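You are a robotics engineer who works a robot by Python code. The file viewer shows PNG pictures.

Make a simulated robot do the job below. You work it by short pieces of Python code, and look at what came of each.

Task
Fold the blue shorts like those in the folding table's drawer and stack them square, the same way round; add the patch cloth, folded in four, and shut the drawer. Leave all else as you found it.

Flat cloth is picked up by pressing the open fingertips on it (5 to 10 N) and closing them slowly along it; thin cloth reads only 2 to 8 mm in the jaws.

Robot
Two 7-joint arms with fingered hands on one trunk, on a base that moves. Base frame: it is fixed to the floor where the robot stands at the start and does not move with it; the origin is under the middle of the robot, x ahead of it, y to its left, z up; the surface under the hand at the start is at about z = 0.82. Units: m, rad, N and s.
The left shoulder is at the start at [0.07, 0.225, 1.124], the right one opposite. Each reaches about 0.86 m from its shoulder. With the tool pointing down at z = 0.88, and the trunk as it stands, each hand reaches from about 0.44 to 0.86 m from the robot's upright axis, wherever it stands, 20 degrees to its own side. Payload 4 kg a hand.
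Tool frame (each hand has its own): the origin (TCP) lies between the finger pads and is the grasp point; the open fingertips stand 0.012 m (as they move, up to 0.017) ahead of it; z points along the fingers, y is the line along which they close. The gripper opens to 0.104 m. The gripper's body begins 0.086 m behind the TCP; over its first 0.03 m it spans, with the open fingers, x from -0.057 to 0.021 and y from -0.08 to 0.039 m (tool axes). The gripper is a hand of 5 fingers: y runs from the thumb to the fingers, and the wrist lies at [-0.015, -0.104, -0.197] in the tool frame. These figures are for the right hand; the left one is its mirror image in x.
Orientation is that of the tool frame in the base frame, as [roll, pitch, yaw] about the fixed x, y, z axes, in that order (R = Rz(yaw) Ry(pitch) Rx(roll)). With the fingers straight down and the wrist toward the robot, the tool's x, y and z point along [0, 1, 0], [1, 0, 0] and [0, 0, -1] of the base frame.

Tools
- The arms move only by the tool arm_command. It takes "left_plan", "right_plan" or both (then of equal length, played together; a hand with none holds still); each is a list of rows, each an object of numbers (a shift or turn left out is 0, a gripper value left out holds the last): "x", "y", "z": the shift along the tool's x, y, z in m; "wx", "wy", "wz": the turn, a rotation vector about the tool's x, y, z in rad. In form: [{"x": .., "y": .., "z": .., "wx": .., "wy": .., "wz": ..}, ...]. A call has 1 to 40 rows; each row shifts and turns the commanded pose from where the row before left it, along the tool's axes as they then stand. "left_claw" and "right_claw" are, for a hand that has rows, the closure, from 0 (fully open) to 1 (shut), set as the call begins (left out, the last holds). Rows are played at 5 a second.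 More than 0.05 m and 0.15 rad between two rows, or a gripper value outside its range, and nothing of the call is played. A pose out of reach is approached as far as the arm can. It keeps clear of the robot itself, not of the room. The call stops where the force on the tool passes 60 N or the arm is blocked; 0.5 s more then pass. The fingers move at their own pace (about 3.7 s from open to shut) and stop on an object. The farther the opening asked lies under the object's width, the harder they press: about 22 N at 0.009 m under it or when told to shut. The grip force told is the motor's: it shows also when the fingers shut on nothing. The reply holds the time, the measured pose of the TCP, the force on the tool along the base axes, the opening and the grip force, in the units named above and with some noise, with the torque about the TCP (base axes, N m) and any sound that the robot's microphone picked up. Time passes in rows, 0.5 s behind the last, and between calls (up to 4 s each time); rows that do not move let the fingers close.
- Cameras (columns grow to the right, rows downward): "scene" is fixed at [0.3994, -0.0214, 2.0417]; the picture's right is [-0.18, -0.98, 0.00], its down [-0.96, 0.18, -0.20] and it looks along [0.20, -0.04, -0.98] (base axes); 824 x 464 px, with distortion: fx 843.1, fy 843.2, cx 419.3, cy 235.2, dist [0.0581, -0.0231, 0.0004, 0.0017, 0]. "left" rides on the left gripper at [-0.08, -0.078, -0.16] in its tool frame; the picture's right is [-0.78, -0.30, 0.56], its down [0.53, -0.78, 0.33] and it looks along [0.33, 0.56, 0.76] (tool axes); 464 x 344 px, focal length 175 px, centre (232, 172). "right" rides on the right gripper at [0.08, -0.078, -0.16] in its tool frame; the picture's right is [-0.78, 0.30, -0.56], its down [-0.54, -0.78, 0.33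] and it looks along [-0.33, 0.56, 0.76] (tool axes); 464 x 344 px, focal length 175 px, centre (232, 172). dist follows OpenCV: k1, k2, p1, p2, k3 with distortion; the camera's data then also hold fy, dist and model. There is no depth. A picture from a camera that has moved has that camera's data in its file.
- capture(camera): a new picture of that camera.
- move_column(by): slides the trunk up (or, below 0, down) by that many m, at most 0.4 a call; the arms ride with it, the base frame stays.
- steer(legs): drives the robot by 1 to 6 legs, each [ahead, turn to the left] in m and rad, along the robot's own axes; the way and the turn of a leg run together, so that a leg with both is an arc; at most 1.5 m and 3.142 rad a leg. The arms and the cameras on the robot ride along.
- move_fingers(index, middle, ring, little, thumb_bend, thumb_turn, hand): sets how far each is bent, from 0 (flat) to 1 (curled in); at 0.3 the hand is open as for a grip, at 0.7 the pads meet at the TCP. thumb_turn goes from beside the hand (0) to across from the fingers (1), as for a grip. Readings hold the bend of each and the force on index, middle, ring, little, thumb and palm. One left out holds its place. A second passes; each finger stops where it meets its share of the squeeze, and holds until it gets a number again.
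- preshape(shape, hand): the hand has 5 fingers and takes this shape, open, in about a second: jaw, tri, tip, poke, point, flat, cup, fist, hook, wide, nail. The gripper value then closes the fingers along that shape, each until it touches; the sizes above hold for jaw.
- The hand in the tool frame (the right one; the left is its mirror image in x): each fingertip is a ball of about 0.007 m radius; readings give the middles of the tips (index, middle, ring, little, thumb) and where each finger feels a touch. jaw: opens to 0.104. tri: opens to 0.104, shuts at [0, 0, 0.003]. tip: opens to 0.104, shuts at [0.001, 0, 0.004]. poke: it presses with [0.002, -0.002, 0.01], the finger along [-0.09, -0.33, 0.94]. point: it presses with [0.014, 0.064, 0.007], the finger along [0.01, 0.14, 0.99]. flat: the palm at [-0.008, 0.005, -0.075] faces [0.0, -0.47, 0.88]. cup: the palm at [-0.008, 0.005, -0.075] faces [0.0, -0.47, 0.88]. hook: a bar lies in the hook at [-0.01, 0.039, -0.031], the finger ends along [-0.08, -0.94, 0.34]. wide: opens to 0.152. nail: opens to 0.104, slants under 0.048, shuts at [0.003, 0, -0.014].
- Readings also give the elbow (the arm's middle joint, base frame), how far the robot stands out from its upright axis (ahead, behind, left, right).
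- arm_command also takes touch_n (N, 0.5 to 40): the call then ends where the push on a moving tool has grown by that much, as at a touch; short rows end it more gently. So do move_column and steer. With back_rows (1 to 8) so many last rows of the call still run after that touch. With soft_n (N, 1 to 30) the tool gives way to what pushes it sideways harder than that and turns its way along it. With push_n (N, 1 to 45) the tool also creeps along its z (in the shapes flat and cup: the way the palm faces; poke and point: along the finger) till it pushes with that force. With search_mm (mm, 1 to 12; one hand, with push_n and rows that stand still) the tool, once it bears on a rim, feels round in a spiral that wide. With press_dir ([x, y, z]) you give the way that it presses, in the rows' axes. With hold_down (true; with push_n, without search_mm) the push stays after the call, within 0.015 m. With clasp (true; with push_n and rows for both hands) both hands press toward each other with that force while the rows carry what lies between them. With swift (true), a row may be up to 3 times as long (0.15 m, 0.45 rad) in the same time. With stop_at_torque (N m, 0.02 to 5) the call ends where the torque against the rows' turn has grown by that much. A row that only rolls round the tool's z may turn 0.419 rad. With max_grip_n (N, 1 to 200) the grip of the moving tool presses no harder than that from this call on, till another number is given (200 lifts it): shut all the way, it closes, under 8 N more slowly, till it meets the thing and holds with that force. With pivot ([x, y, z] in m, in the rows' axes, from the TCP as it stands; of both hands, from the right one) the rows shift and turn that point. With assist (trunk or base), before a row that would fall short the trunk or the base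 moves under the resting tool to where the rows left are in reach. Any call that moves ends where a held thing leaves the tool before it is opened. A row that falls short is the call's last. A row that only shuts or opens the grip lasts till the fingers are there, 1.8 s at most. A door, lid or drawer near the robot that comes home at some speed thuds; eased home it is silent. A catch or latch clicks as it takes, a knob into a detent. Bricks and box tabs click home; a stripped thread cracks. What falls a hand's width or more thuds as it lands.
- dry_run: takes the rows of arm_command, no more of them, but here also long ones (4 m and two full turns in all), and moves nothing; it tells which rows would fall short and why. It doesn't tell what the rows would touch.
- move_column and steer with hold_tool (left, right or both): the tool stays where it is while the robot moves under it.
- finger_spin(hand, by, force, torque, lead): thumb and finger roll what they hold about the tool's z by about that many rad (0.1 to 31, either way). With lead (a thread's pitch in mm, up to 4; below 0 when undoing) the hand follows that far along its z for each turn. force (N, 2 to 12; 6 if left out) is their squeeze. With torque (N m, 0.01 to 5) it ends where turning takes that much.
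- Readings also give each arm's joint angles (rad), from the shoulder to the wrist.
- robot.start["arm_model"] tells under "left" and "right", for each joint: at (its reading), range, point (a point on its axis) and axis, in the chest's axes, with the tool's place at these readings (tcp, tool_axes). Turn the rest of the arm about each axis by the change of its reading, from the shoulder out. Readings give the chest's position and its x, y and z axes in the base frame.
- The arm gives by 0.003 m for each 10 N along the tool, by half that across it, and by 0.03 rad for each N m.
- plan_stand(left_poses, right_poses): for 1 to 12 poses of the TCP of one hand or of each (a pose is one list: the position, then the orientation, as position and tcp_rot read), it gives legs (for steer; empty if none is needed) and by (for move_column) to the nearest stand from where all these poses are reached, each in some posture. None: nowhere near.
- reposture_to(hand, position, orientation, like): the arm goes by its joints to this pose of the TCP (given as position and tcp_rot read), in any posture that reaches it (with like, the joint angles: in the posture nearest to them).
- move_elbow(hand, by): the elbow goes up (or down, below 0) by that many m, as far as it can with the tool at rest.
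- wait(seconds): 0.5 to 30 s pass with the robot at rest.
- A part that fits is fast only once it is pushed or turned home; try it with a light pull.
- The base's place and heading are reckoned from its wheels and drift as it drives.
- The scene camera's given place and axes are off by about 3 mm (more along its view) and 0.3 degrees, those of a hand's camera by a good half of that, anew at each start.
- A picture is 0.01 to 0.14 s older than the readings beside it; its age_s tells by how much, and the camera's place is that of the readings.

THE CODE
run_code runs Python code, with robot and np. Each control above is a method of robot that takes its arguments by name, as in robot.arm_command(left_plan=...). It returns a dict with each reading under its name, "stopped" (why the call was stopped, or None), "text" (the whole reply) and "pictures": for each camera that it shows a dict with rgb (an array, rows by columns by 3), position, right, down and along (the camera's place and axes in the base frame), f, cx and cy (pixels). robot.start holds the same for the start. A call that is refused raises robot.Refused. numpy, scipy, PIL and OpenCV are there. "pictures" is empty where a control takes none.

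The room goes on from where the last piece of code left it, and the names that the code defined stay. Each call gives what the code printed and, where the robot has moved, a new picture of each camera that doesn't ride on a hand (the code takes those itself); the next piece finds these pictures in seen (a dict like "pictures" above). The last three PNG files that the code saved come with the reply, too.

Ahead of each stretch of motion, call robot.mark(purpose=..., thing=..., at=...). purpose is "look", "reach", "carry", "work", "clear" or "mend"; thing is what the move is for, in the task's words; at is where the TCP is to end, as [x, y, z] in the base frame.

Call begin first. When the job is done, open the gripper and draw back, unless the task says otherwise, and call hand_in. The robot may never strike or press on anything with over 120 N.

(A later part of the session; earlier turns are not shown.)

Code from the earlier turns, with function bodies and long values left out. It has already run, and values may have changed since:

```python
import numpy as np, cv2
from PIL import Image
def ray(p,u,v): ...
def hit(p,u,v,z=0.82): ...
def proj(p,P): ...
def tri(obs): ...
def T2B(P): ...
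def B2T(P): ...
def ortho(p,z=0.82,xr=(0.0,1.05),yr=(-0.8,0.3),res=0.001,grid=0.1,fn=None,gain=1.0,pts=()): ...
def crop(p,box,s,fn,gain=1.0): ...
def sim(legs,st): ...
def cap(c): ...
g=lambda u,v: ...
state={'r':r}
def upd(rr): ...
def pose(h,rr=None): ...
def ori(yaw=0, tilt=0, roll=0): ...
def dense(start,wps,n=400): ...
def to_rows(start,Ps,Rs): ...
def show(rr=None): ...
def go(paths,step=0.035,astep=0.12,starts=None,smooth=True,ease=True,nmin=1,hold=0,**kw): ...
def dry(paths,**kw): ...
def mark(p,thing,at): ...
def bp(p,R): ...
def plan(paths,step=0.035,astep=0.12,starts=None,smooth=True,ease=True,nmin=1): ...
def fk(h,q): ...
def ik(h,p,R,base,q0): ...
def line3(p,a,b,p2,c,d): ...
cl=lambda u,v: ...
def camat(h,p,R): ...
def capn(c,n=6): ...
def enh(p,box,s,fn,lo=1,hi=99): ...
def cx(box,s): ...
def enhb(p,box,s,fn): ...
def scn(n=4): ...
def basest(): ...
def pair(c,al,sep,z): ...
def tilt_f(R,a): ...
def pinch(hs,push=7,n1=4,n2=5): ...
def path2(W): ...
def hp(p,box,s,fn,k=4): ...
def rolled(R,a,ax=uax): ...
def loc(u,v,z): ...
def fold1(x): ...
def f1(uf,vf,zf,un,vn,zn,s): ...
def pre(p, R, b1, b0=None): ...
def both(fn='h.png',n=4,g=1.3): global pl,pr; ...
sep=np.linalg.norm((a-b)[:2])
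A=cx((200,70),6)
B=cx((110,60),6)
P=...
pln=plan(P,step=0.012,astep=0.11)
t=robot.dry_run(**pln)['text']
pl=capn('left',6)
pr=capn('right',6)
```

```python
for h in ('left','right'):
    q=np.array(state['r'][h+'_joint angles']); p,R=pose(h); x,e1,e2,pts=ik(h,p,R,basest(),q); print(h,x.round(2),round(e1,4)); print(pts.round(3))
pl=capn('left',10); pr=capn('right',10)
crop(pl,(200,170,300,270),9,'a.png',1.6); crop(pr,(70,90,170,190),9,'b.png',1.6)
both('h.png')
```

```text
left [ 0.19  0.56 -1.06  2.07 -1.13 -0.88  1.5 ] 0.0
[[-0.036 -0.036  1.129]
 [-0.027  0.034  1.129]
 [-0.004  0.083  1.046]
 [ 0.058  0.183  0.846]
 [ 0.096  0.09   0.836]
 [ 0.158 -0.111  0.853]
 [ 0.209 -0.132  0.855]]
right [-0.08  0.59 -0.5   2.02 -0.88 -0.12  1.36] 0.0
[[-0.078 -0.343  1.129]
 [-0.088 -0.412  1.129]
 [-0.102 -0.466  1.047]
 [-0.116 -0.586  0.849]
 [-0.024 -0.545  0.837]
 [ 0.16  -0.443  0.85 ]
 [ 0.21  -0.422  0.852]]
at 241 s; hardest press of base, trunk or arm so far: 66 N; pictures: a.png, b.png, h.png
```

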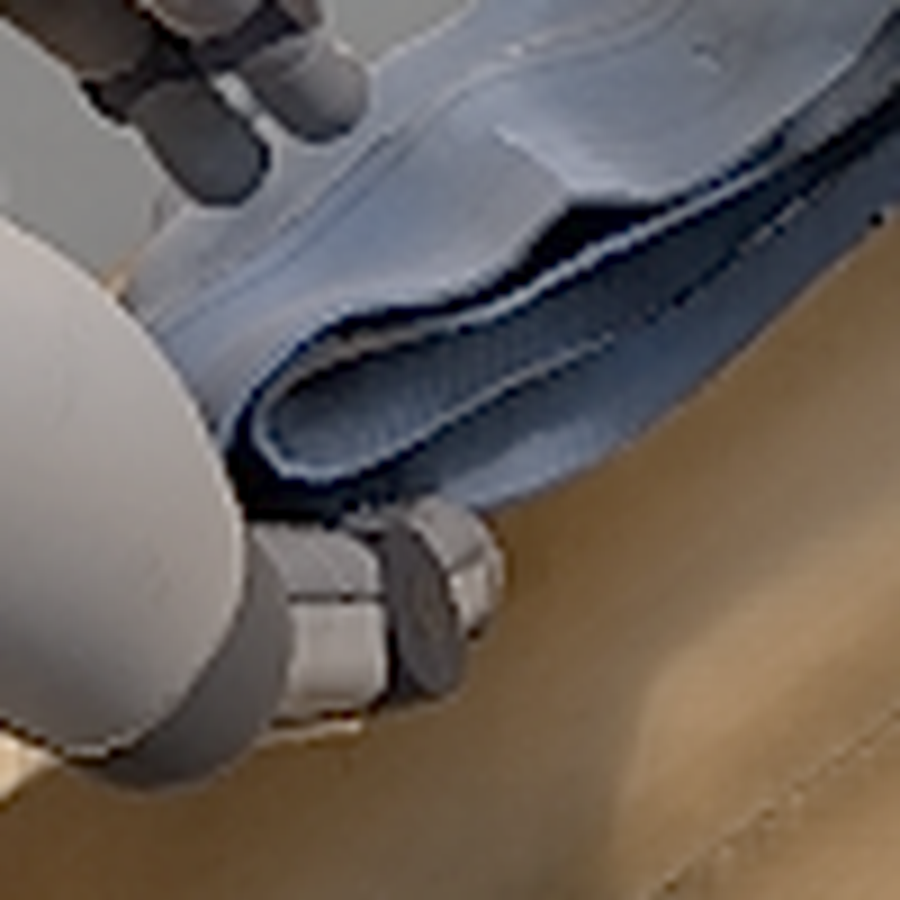

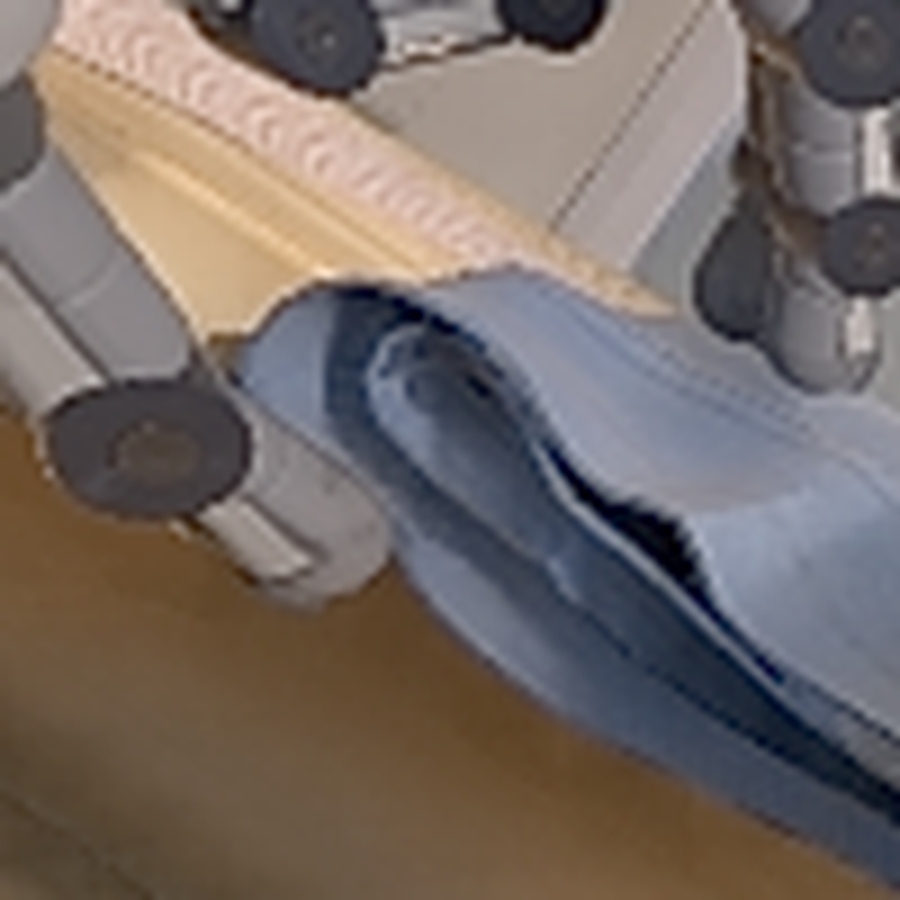

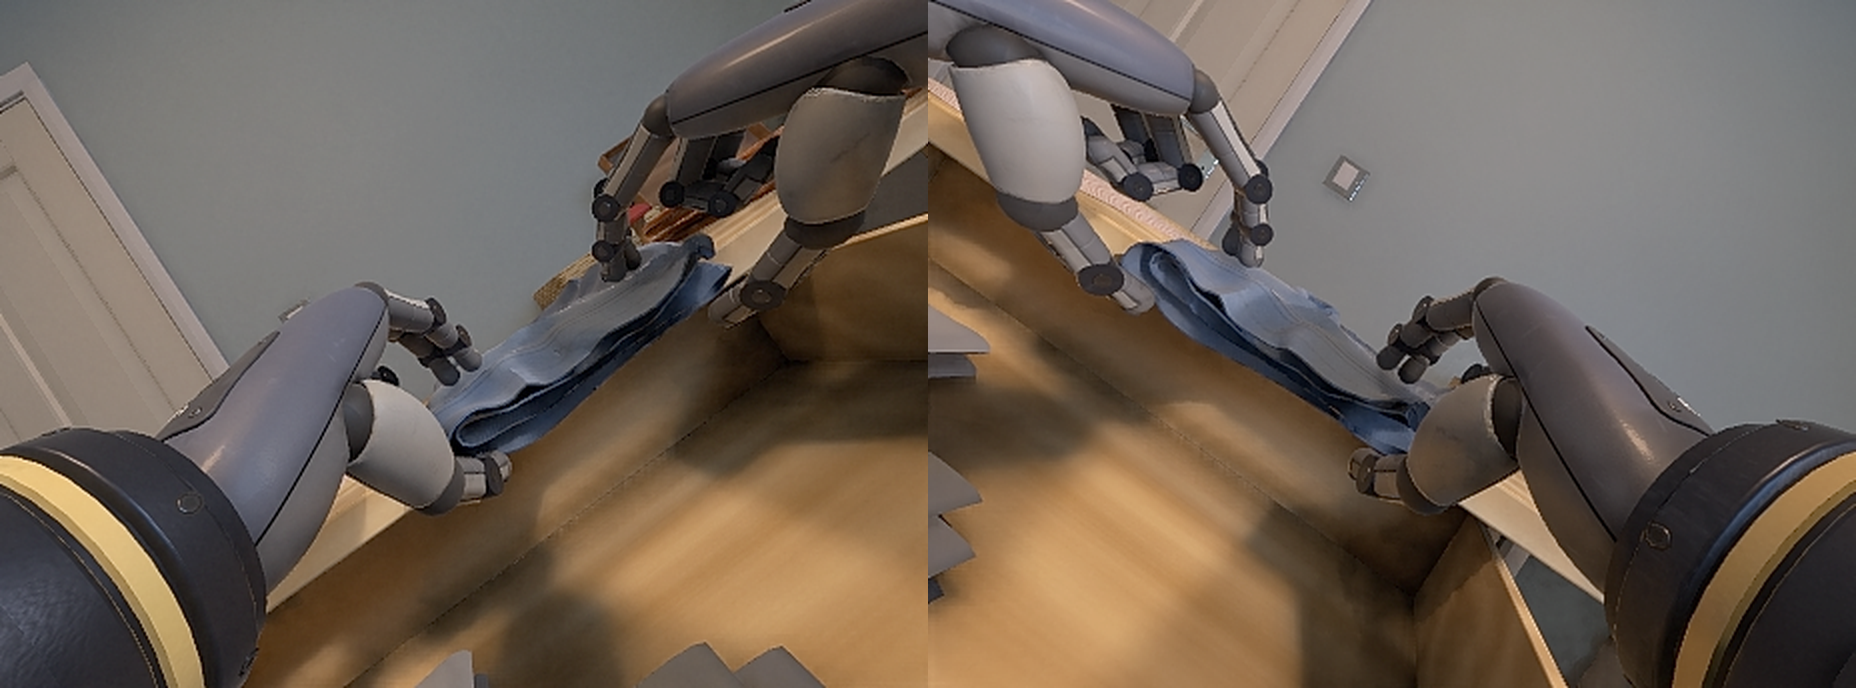

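```python
mark('mend','blue shorts',(0.357,-0.28,0.825))
upd(robot.move_column(by=0.11,hold_tool='both')); show()
both('h.png')
```

```text
t 242.9 stopped: None
left [ 0.3574 -0.2091  0.8262] y [ 0.52 -0.22  0.82] z [ 0.76 -0.31 -0.57] F [ 1.   0.2 -1.8] w 0.0472 grip 0.1 ff [0.0, 0.0, 0.0, 0.1, 0.0, 0.1] q [ 0.16  0.49 -1.13  1.71 -1.48 -0.85  1.92] elb [0.04 0.16 0.94]
right [ 0.3585 -0.3435  0.8214] y [0.53 0.21 0.82] z [ 0.75  0.32 -0.57] F [-0.4 -0.2 -0.6] w 0.0464 grip 0.1 ff [0.0, 0.1, 0.0, 0.1, 0.0, 0.1] q [-0.21  0.17 -0.18  1.66 -0.96  0.37  1.07] elb [-0.14 -0.46  0.91]
base [-0.127 -0.18 ] -7.8 chest z 1.237
hardest press of base, trunk or arm so far : 66 N
stops so far : 1
at 243 s; hardest press of base, trunk or arm so far: 66 N; pictures: scene, h.png
```

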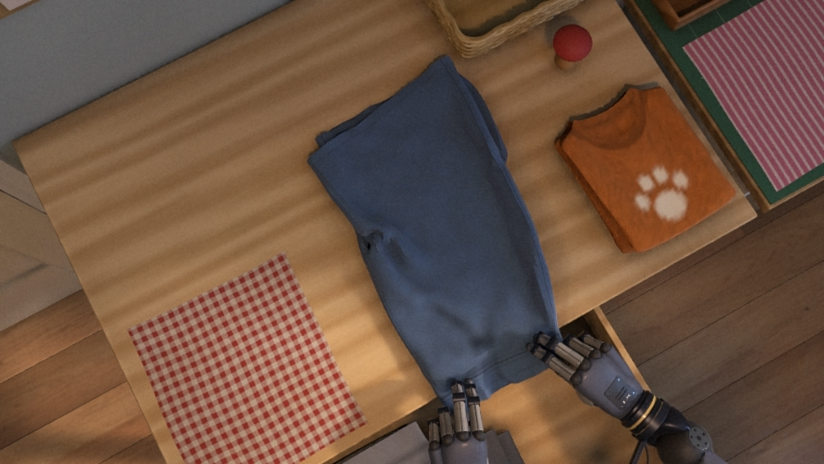

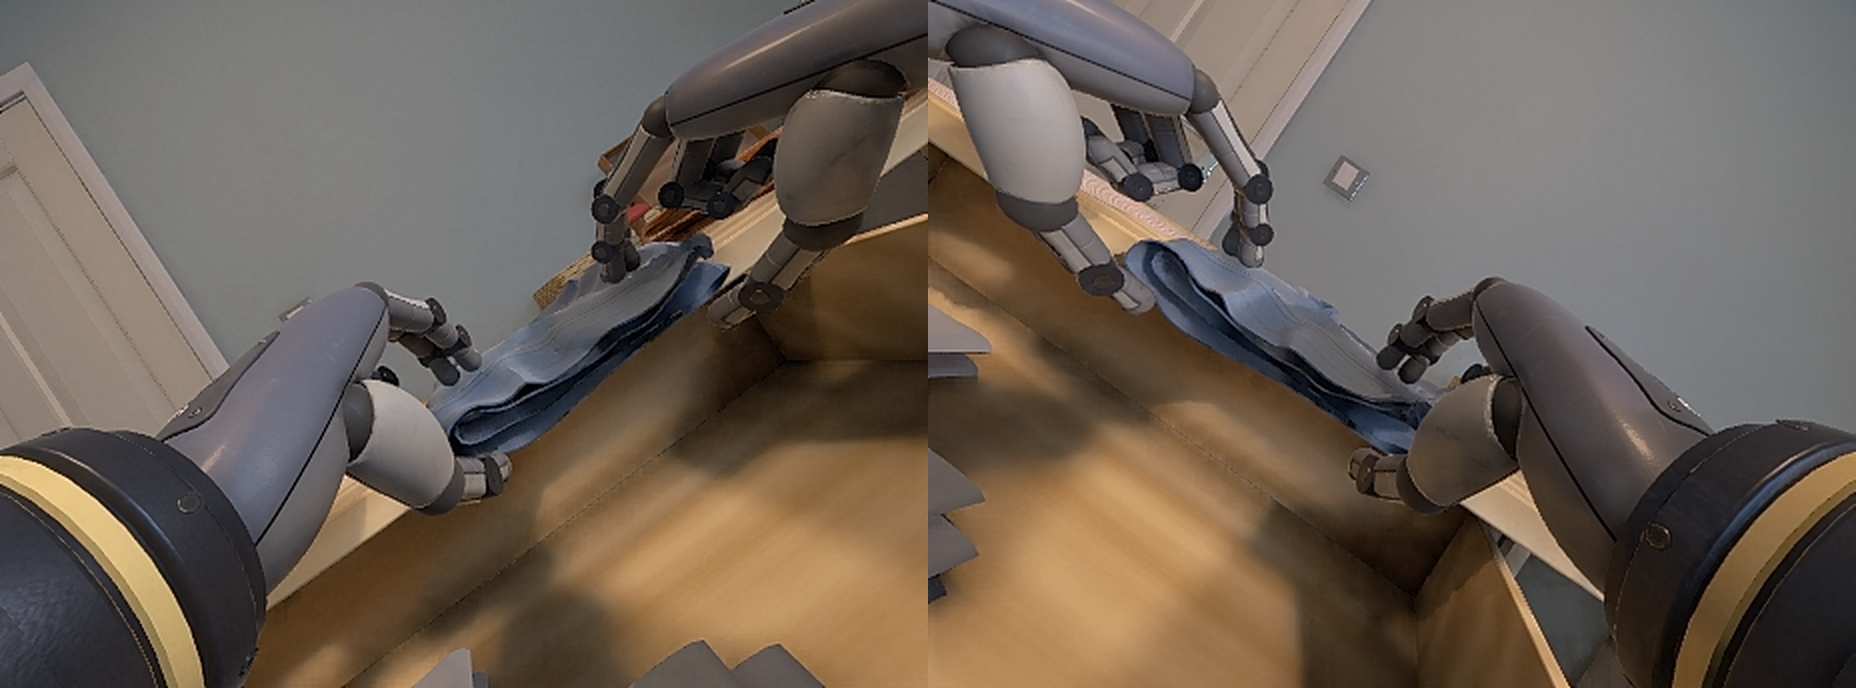

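```python
mark('reach','blue shorts',(0.358,-0.28,0.823))
go({'left':[((0.3585,-0.212,0.8235),ori(-22,55))],'right':[((0.359,-0.3435,0.8225),ori(22,55))]},nmin=3,hold=5,left_claw=1.0,right_claw=1.0)
print(state['r']['left_fingertips'],state['r']['right_fingertips'])
pl=capn('left',6); pr=capn('right',6)
crop(pl,(190,80,380,260),5,'a.png',1.6); crop(pr,(80,80,270,260),5,'b.png',1.6)
```

```text
t 245.0 stopped: None
left [ 0.3578 -0.2112  0.8259] y [ 0.53 -0.21  0.82] z [ 0.76 -0.31 -0.57] F [-2.3 -0.2 -3.9] w 0.0 grip 8.5 ff [0.1, 0.0, 0.0, 0.1, 0.1, 0.0] q [ 0.15  0.48 -1.12  1.7  -1.47 -0.85  1.91] elb [0.04 0.16 0.94]
right [ 0.3583 -0.343   0.8242] y [0.53 0.21 0.82] z [ 0.76  0.31 -0.57] F [-0.9  1.2  1.3] w 0.0 grip 11.2 ff [0.0, 0.0, 0.1, 0.0, 0.0, 0.0] q [-0.21  0.15 -0.18  1.66 -0.96  0.38  1.06] elb [-0.14 -0.45  0.91]
base [-0.127 -0.18 ] -7.8 chest z 1.237
left_mean force : [-1.51, 1.01, -2.03]
right_mean force : [-0.81, 0.22, 0.19]
left joints allow a turn about the tool's z of : [5.411, -1.745]
right joints allow a turn about the tool's z of : [0.698, -4.538]
hardest press of base, trunk or arm so far : 66 N
stops so far : 1
[[-0.0103, 0.0054, 0.0048], [0.0085, 0.0104, 0.0043], [0.0255, -0.0067, -0.0542], [0.0366, -0.0083, -0.0611], [-0.0011, -0.0102, 0.0036]] [[0.0105, 0.0066, 0.0053], [-0.0083, 0.0113, 0.0048], [-0.0256, -0.0066, -0.0552], [-0.0371, -0.0078, -0.0622], [0.0, -0.0122, 0.0034]]
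at 246 s; hardest press of base, trunk or arm so far: 66 N; pictures: scene, a.png, b.png
```

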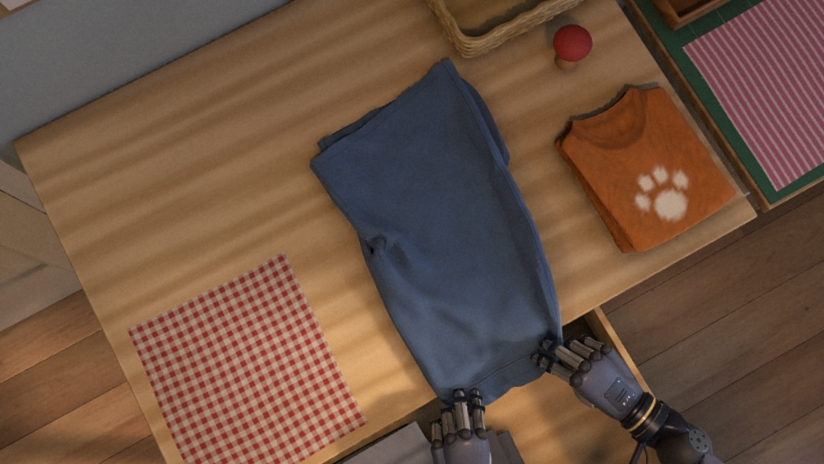

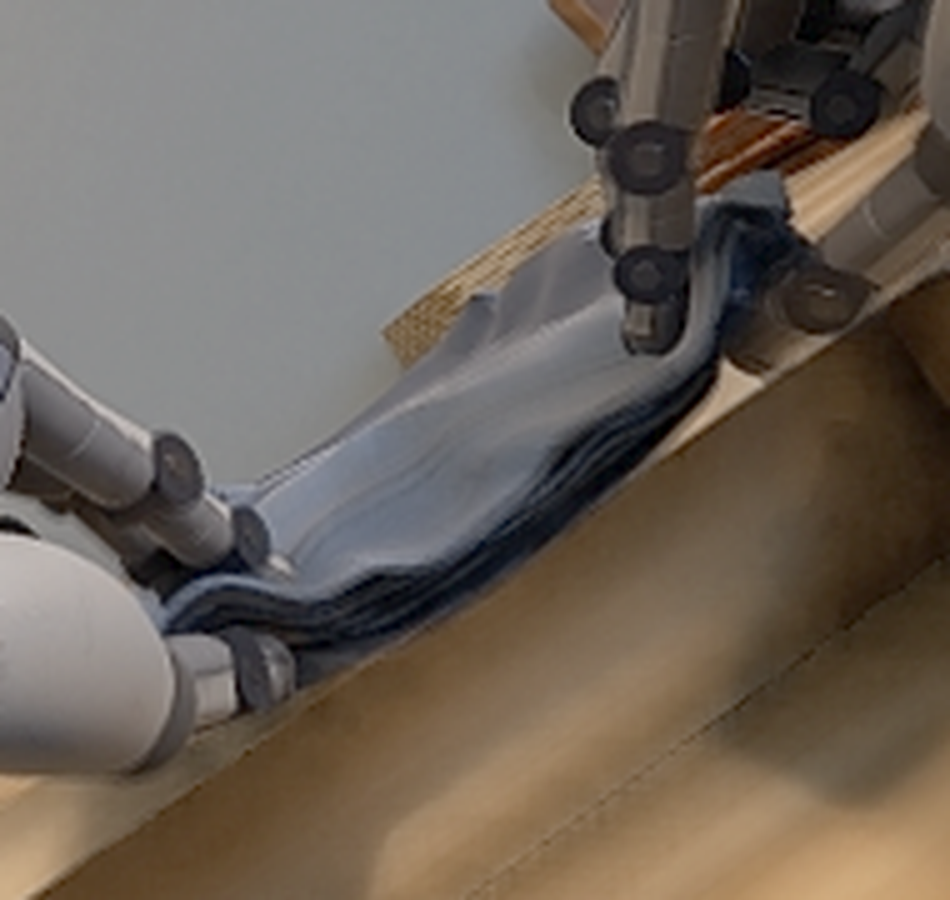

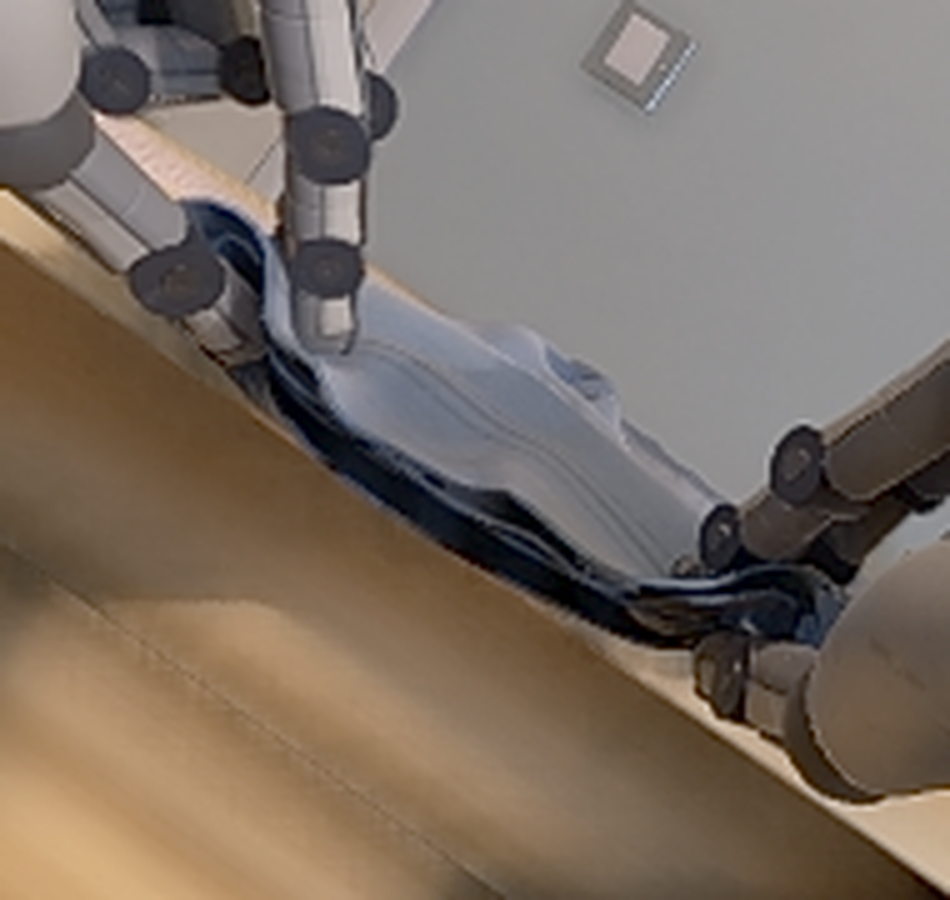

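```python
a,Ra=pose('left'); b,Rb=pose('right'); sep=np.linalg.norm((a-b)[:2]); print(sep)
def prew(W,b1):
    P=path2(W); return {h:[pre(p,R,b1) for p,R in P[h]] for h in P}
def O2(t,y=22,al=0): return ori(-y+al,t),ori(y+al,t)
yc=-0.036
lay=[((0.30,yc),0,1.31,sep,*O2(45)),((0.30,yc),0,1.18,sep,*O2(38)),((0.10,yc),0,1.0,sep,*O2(25)),((0.22,yc),0,0.90,sep,*O2(25)),((0.335,yc),0,0.755,sep,*O2(27))]
bs=basest()
for leg in ([-0.17,np.radians(20)],[-0.20,np.radians(20)],[-0.22,np.radians(22)],[-0.20,np.radians(14)]):
    e=sim([leg],[bs[0],bs[1],np.radians(bs[2])]); b1=(e[0],e[1],np.degrees(e[2]))
    P=prew(lay,b1)
    print(np.round(leg,2),np.round(b1,3),P['left'][0][0].round(3),P['right'][0][0].round(3))
    pln=plan(P,step=0.05,astep=0.15); t=robot.dry_run(**pln)['text']; print(len(pln['left_plan']),t.split('left fingertips')[0])
```

```text
0.13186849510023232
[-0.17  0.35] [-0.296 -0.186 12.184] [ 0.507 -0.18   1.31 ] [ 0.462 -0.304  1.31 ]
27 every row is in reach

[-0.2   0.35] [-0.326 -0.187 12.184] [ 0.535 -0.19   1.31 ] [ 0.49  -0.313  1.31 ]
27 every row is in reach

[-0.22  0.38] [-0.345 -0.192 14.184] [ 0.554 -0.216  1.31 ] [ 0.505 -0.338  1.31 ]
27 every row is in reach

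[-0.2   0.24] [-0.326 -0.177  6.184] [ 0.531 -0.131  1.31 ] [ 0.499 -0.258  1.31 ]
27 every row is in reach
at 246 s; hardest press of base, trunk or arm so far: 66 N; pictures: scene
```

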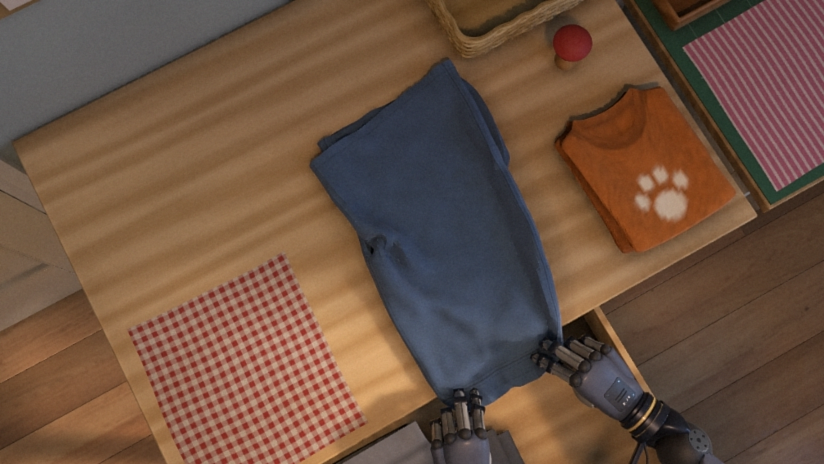

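```python
leg=[-0.19,float(np.radians(20))]
e=sim([leg],[bs[0],bs[1],np.radians(bs[2])]); b1=(e[0],e[1],np.degrees(e[2]))
top=prew([((0.305,yc),0,1.31,sep,*O2(45))],b1)
mark('carry','blue shorts',(0.305,yc,1.31))
c1=(a+b)[:2]/2
go(path2([(c1+[0.004,0],0,0.86,sep,*O2(54)),(c1+[0.035,0.003],-1,0.96,sep,*O2(52,al=-1))]),step=0.028)
both('h.png')
```

```text
t 247.5 stopped: None
left [ 0.3954 -0.2094  0.9578] y [ 0.56 -0.24  0.79] z [ 0.72 -0.31 -0.62] F [-0.2 -0.9 -5.2] w 0.0 grip 21.7 ff [0.0, 0.0, 0.0, 0.0, 0.0, 0.0] q [ 0.31  0.57 -1.01  2.07 -0.85 -0.85  1.35] elb [0.09 0.18 0.97]
right [ 0.3938 -0.3393  0.9578] y [0.58 0.23 0.78] z [ 0.73  0.28 -0.63] F [-1.9  1.8 -3.1] w 0.0 grip 21.9 ff [0.1, 0.0, 0.0, 0.0, 0.1, 0.0] q [ 0.24  0.73 -0.77  2.03 -0.63 -0.38  1.3 ] elb [-0.04 -0.63  0.99]
base [-0.127 -0.18 ] -7.8 chest z 1.2386
left joints allow a turn about the tool's z of : [2.094, -1.396]
right joints allow a turn about the tool's z of : [1.571, -5.061]
hardest press of base, trunk or arm so far : 66 N
stops so far : 1
at 248 s; hardest press of base, trunk or arm so far: 66 N; pictures: scene, h.png
```

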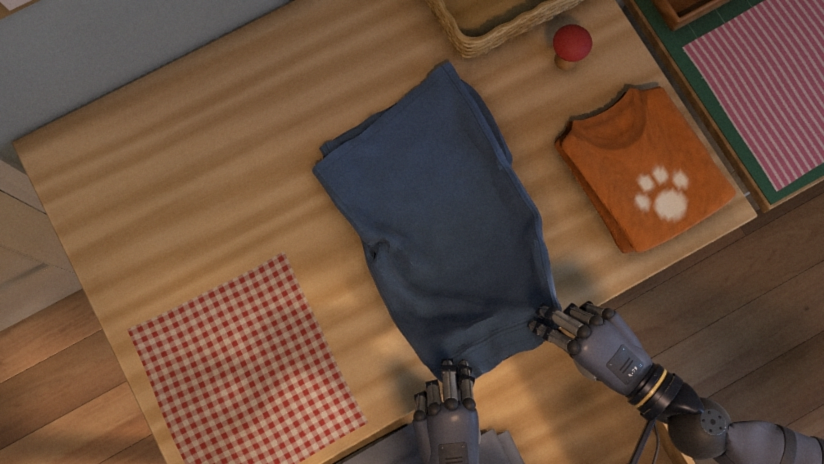

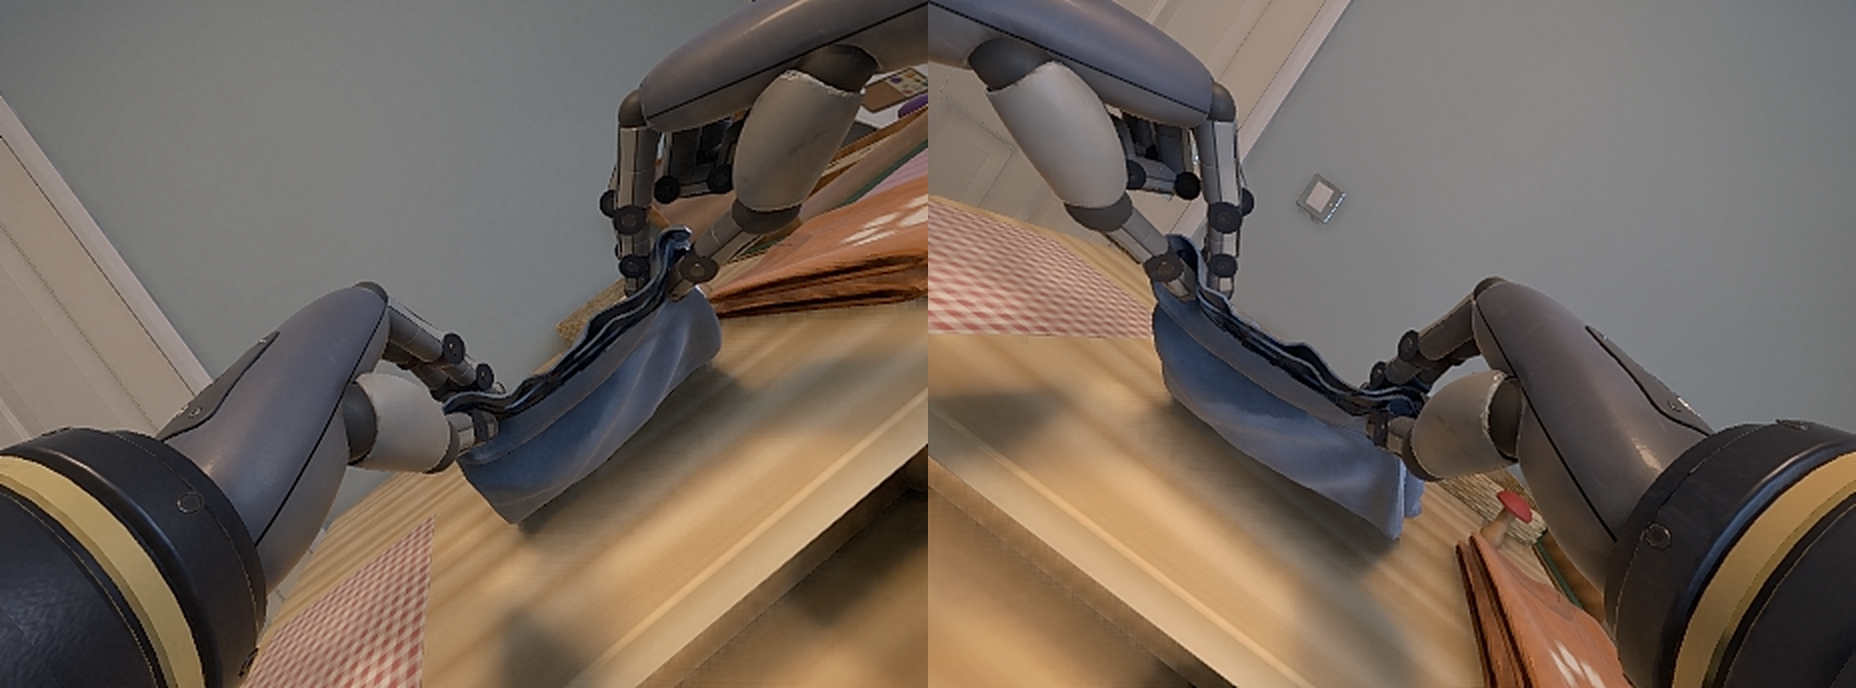

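```python
P=path2([(c1+[0.085,0.012],-4,1.10,sep,*O2(49,al=-4)),(c1+[0.125,0.022],-11,1.23,sep,*O2(46,al=-11))])
for h in P: P[h]+=top[h]
go(P,step=0.03)
ps=scn(3); crop(ps,None,2,'s.png',1.2)
both('h.png')
```

```text
t 251.2 stopped: None
left [ 0.5297 -0.1894  1.3107] y [ 0.53 -0.47  0.71] z [ 0.52 -0.47 -0.71] F [-1.7 -2.3 -3.9] w 0.0 grip 21.8 ff [0.1, 0.1, 0.0, 0.0, 0.0, 0.1] q [ 1.4   0.69 -0.88  1.76  0.96 -0.83  0.48] elb [0.26 0.19 1.2 ]
right [ 0.4838 -0.3124  1.3105] y [0.7  0.02 0.71] z [ 0.71  0.02 -0.7 ] F [-1.1  3.1 -4.1] w 0.0 grip 22.0 ff [0.1, 0.1, 0.0, 0.0, 0.0, 0.0] q [ 1.41  0.44 -0.93  1.95  0.34 -1.44  0.95] elb [ 0.19 -0.58  1.2 ]
base [-0.127 -0.18 ] -7.8 chest z 1.2381
left joints allow a turn about the tool's z of : [2.967, -2.793]
right joints allow a turn about the tool's z of : [0.873, -3.84]
hardest press of base, trunk or arm so far : 66 N
stops so far : 1
at 253 s; hardest press of base, trunk or arm so far: 66 N; pictures: scene, s.png, h.png
```

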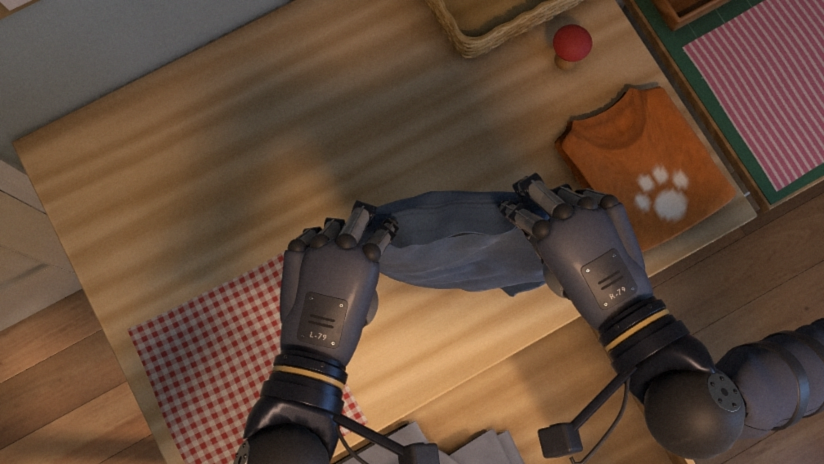

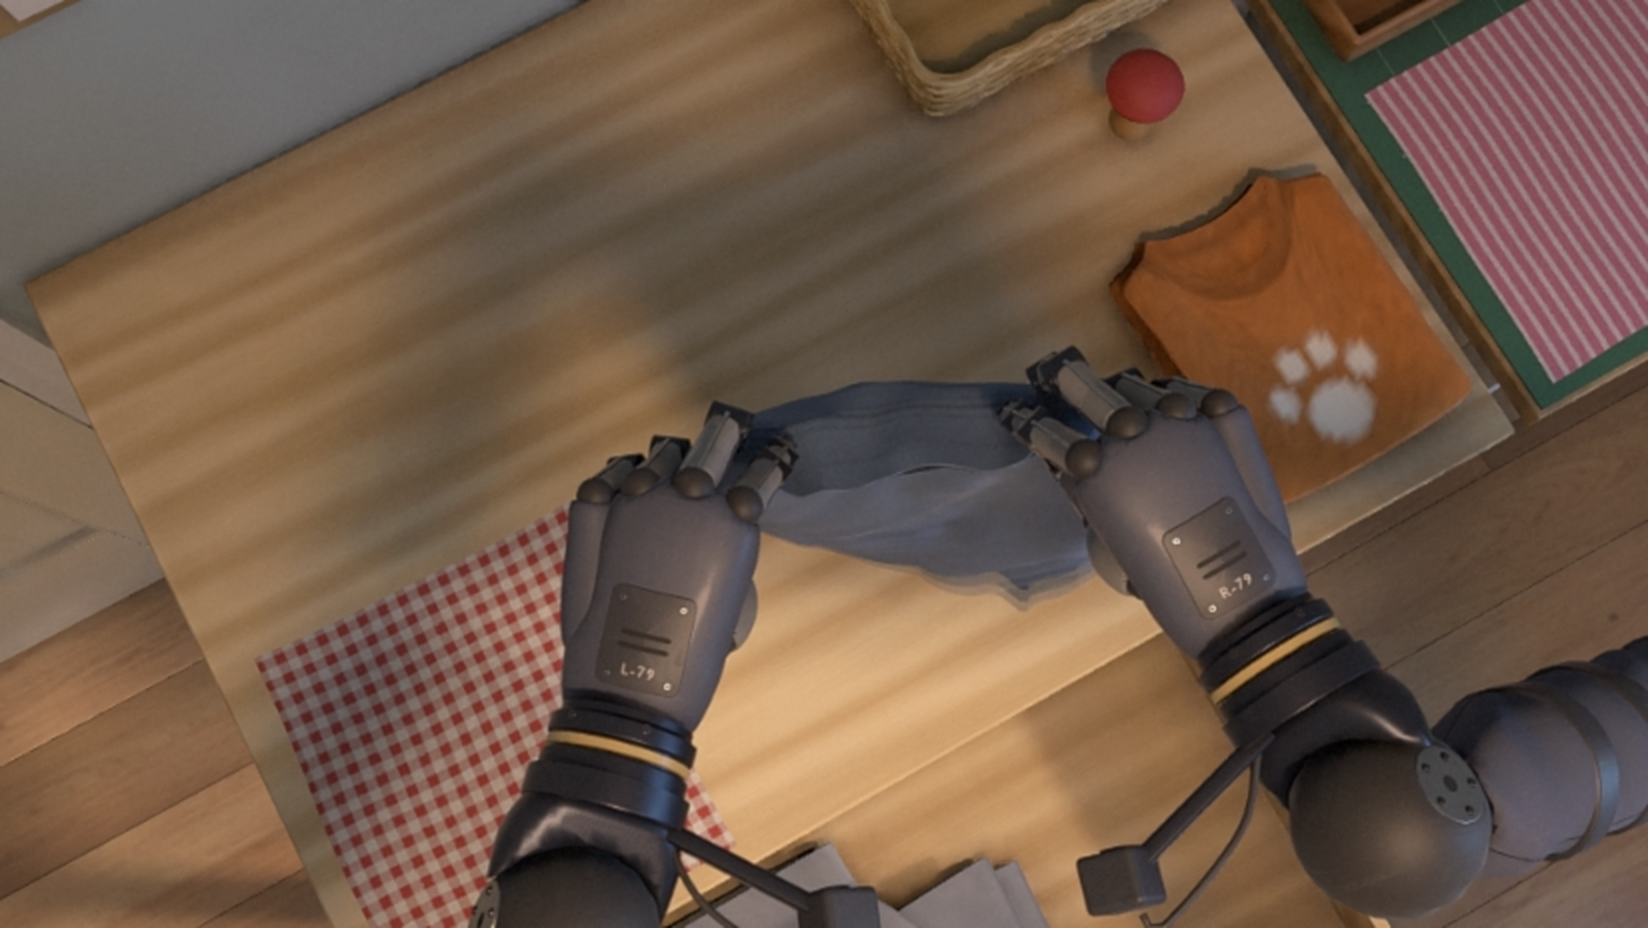

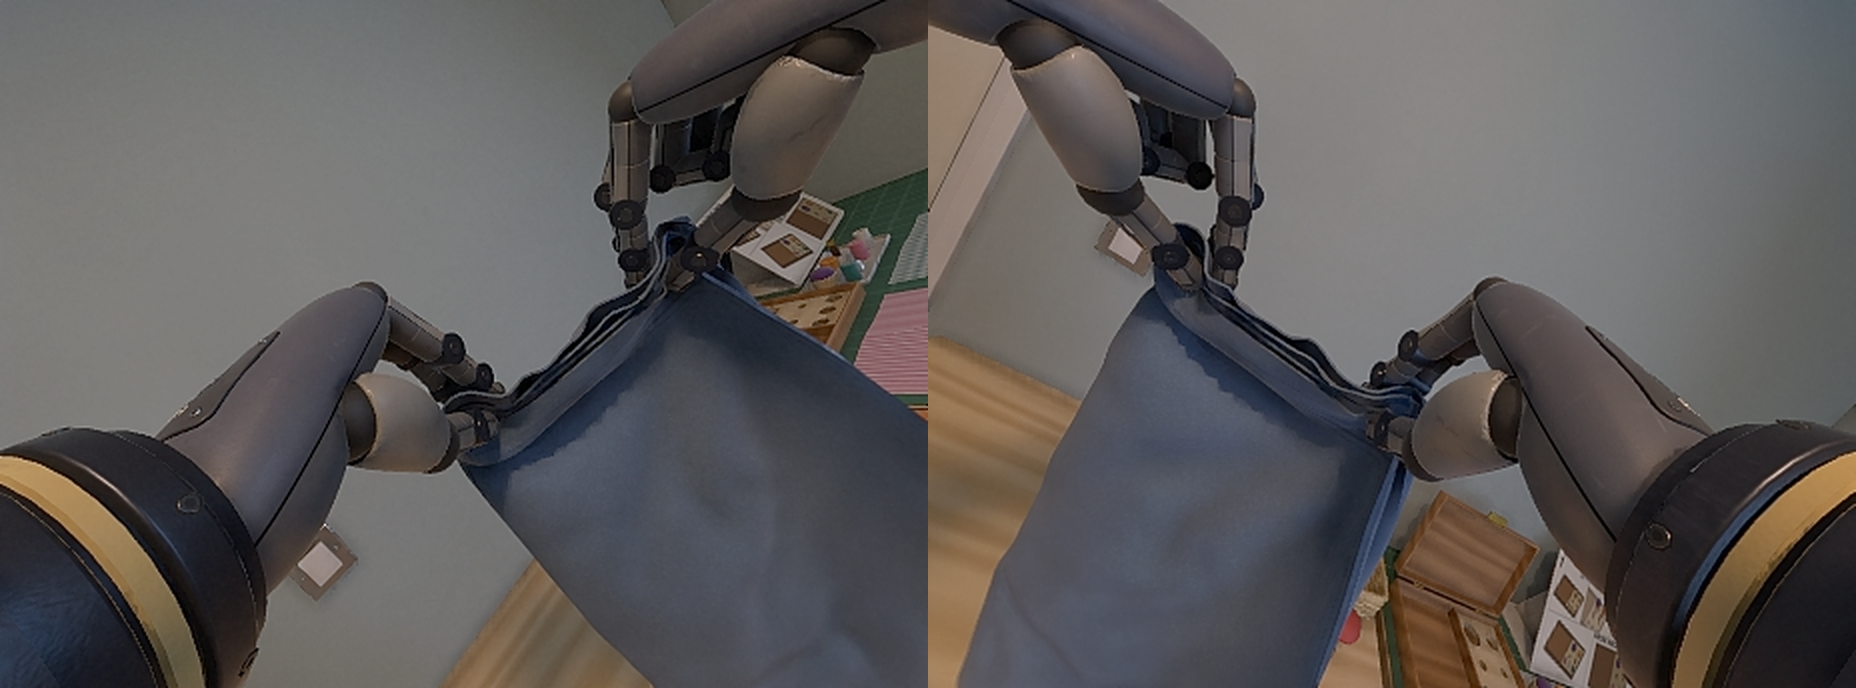

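```python
upd(robot.steer(legs=[leg])); show()
ps=scn(2); crop(ps,None,2,'s.png',1.2)
both('h.png',2)
```

```text
t 256.9 stopped: None
left [0.3018 0.0314 1.3108] y [ 0.66 -0.26  0.71] z [ 0.65 -0.27 -0.71] F [-1.4 -2.2 -5.4] w 0.0 grip 21.7 ff [0.0, 0.1, 0.0, 0.0, 0.0, 0.0] q [ 1.4   0.69 -0.88  1.76  0.97 -0.83  0.47] elb [-0.09  0.3   1.21]
right [ 0.3002 -0.1005  1.3098] y [0.65 0.26 0.71] z [ 0.66  0.27 -0.7 ] F [-0.9  2.7 -3.5] w 0.0 grip 22.0 ff [0.1, 0.0, 0.0, 0.1, 0.0, 0.0] q [ 1.41  0.44 -0.93  1.95  0.34 -1.44  0.95] elb [ 0.12 -0.45  1.2 ]
base [-0.321 -0.189] 12.3 chest z 1.238
hardest press of base, trunk or arm so far : 66 N
stops so far : 1
at 258 s; hardest press of base, trunk or arm so far: 66 N; pictures: scene, s.png, h.png
```

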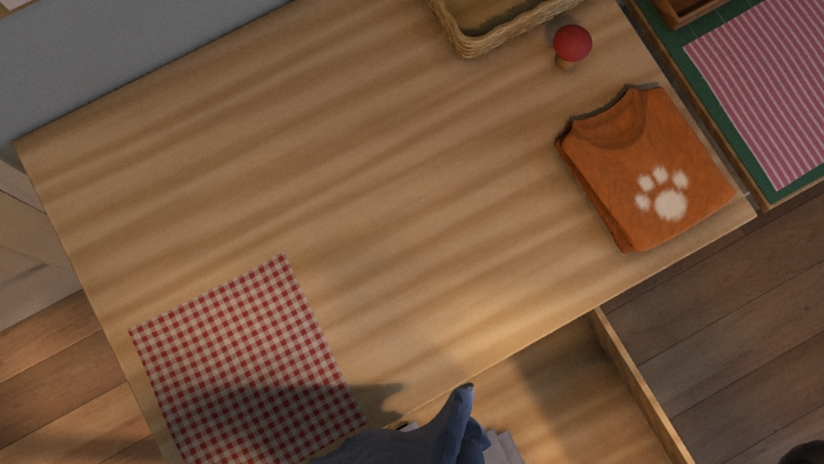

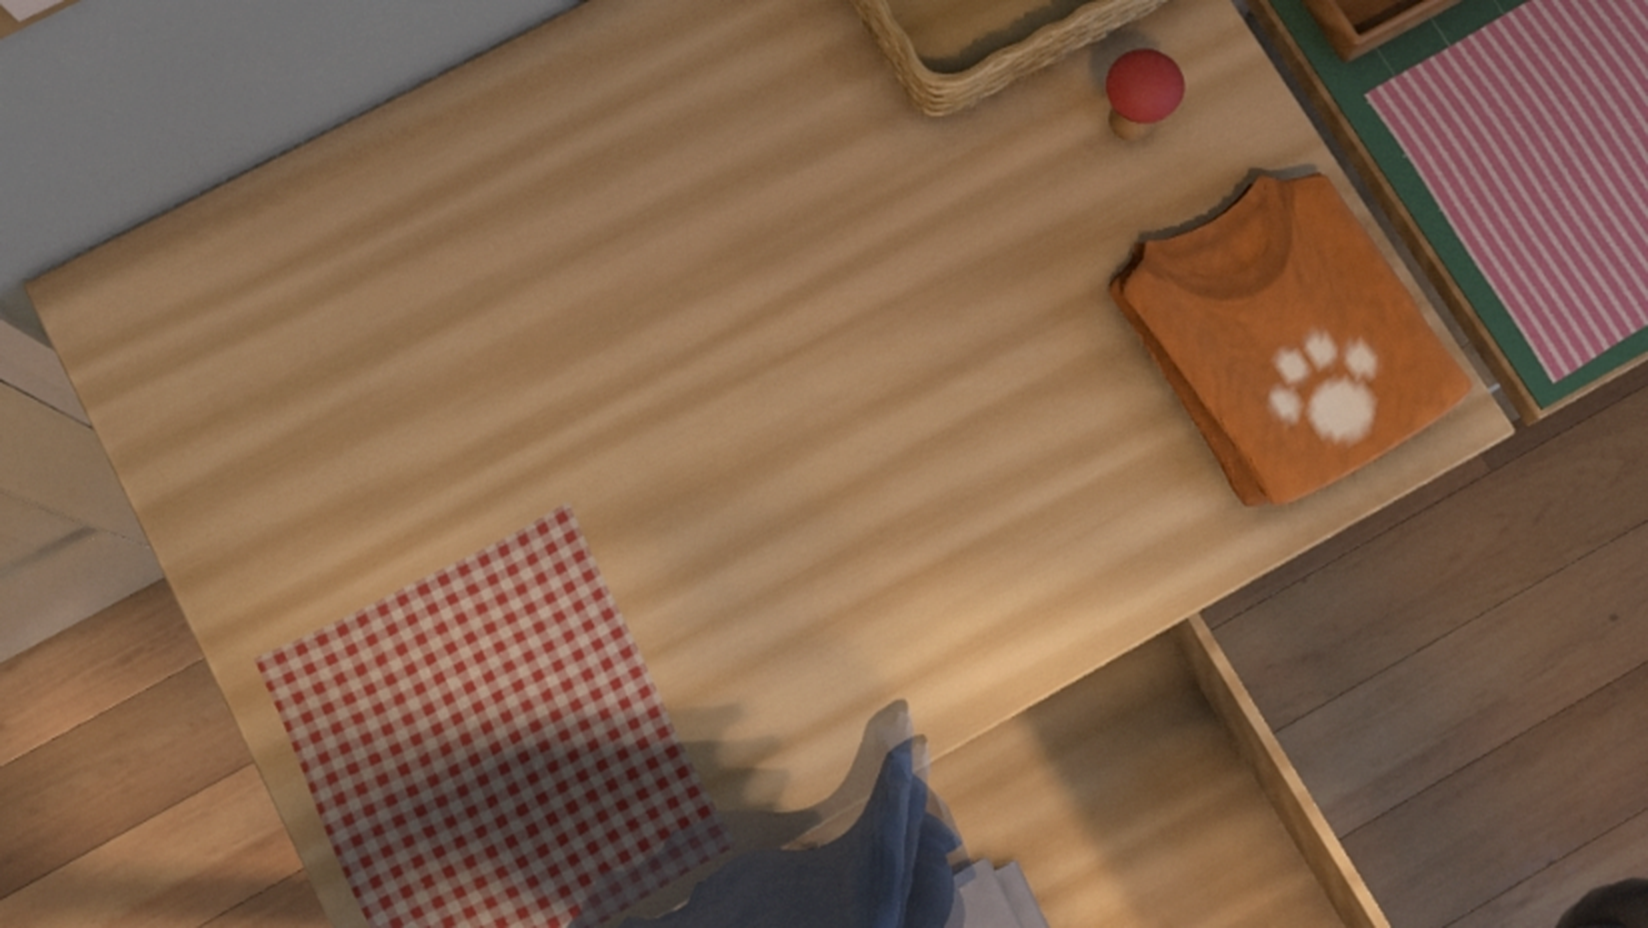

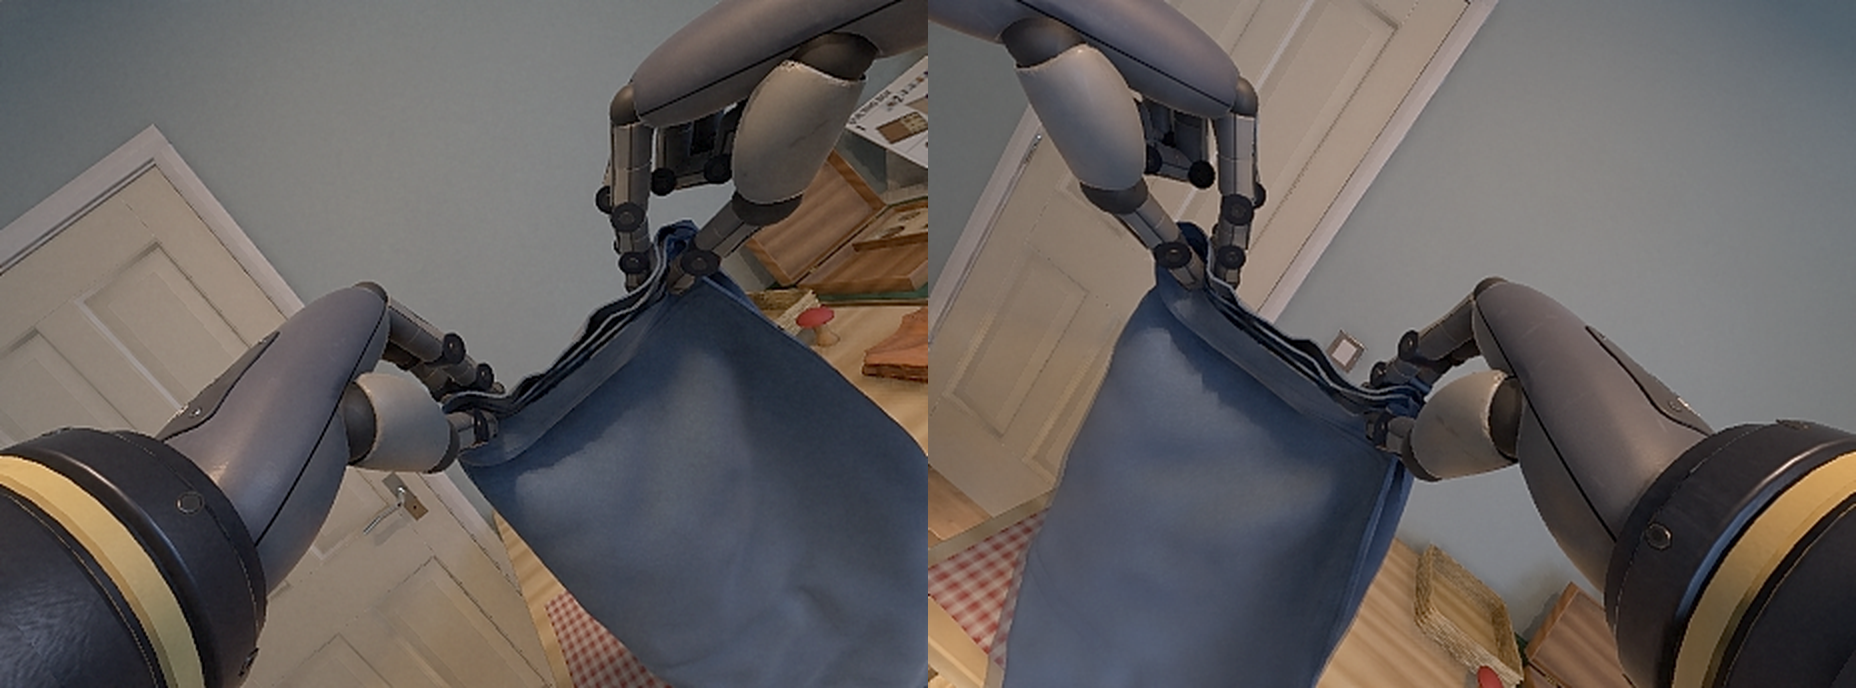

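```python
ims=[cap('scene') for _ in range(6)]
I=Image.new('RGB',(3*600,2*360))
for k,p in enumerate(ims): I.paste(Image.fromarray(p['rgb']).crop((290,344,490,464)).resize((600,360),Image.LANCZOS),(600*(k%3),360*(k//3)))
I.save('a.png')
both('h.png',2)
ps=scn(1); ortho(ps,0.86,(0.15,0.55),(-0.4,0.2),0.0006,0.05,'o.png',1.3)
```

```text
at 264 s; hardest press of base, trunk or arm so far: 66 N; pictures: a.png, h.png, o.png
```

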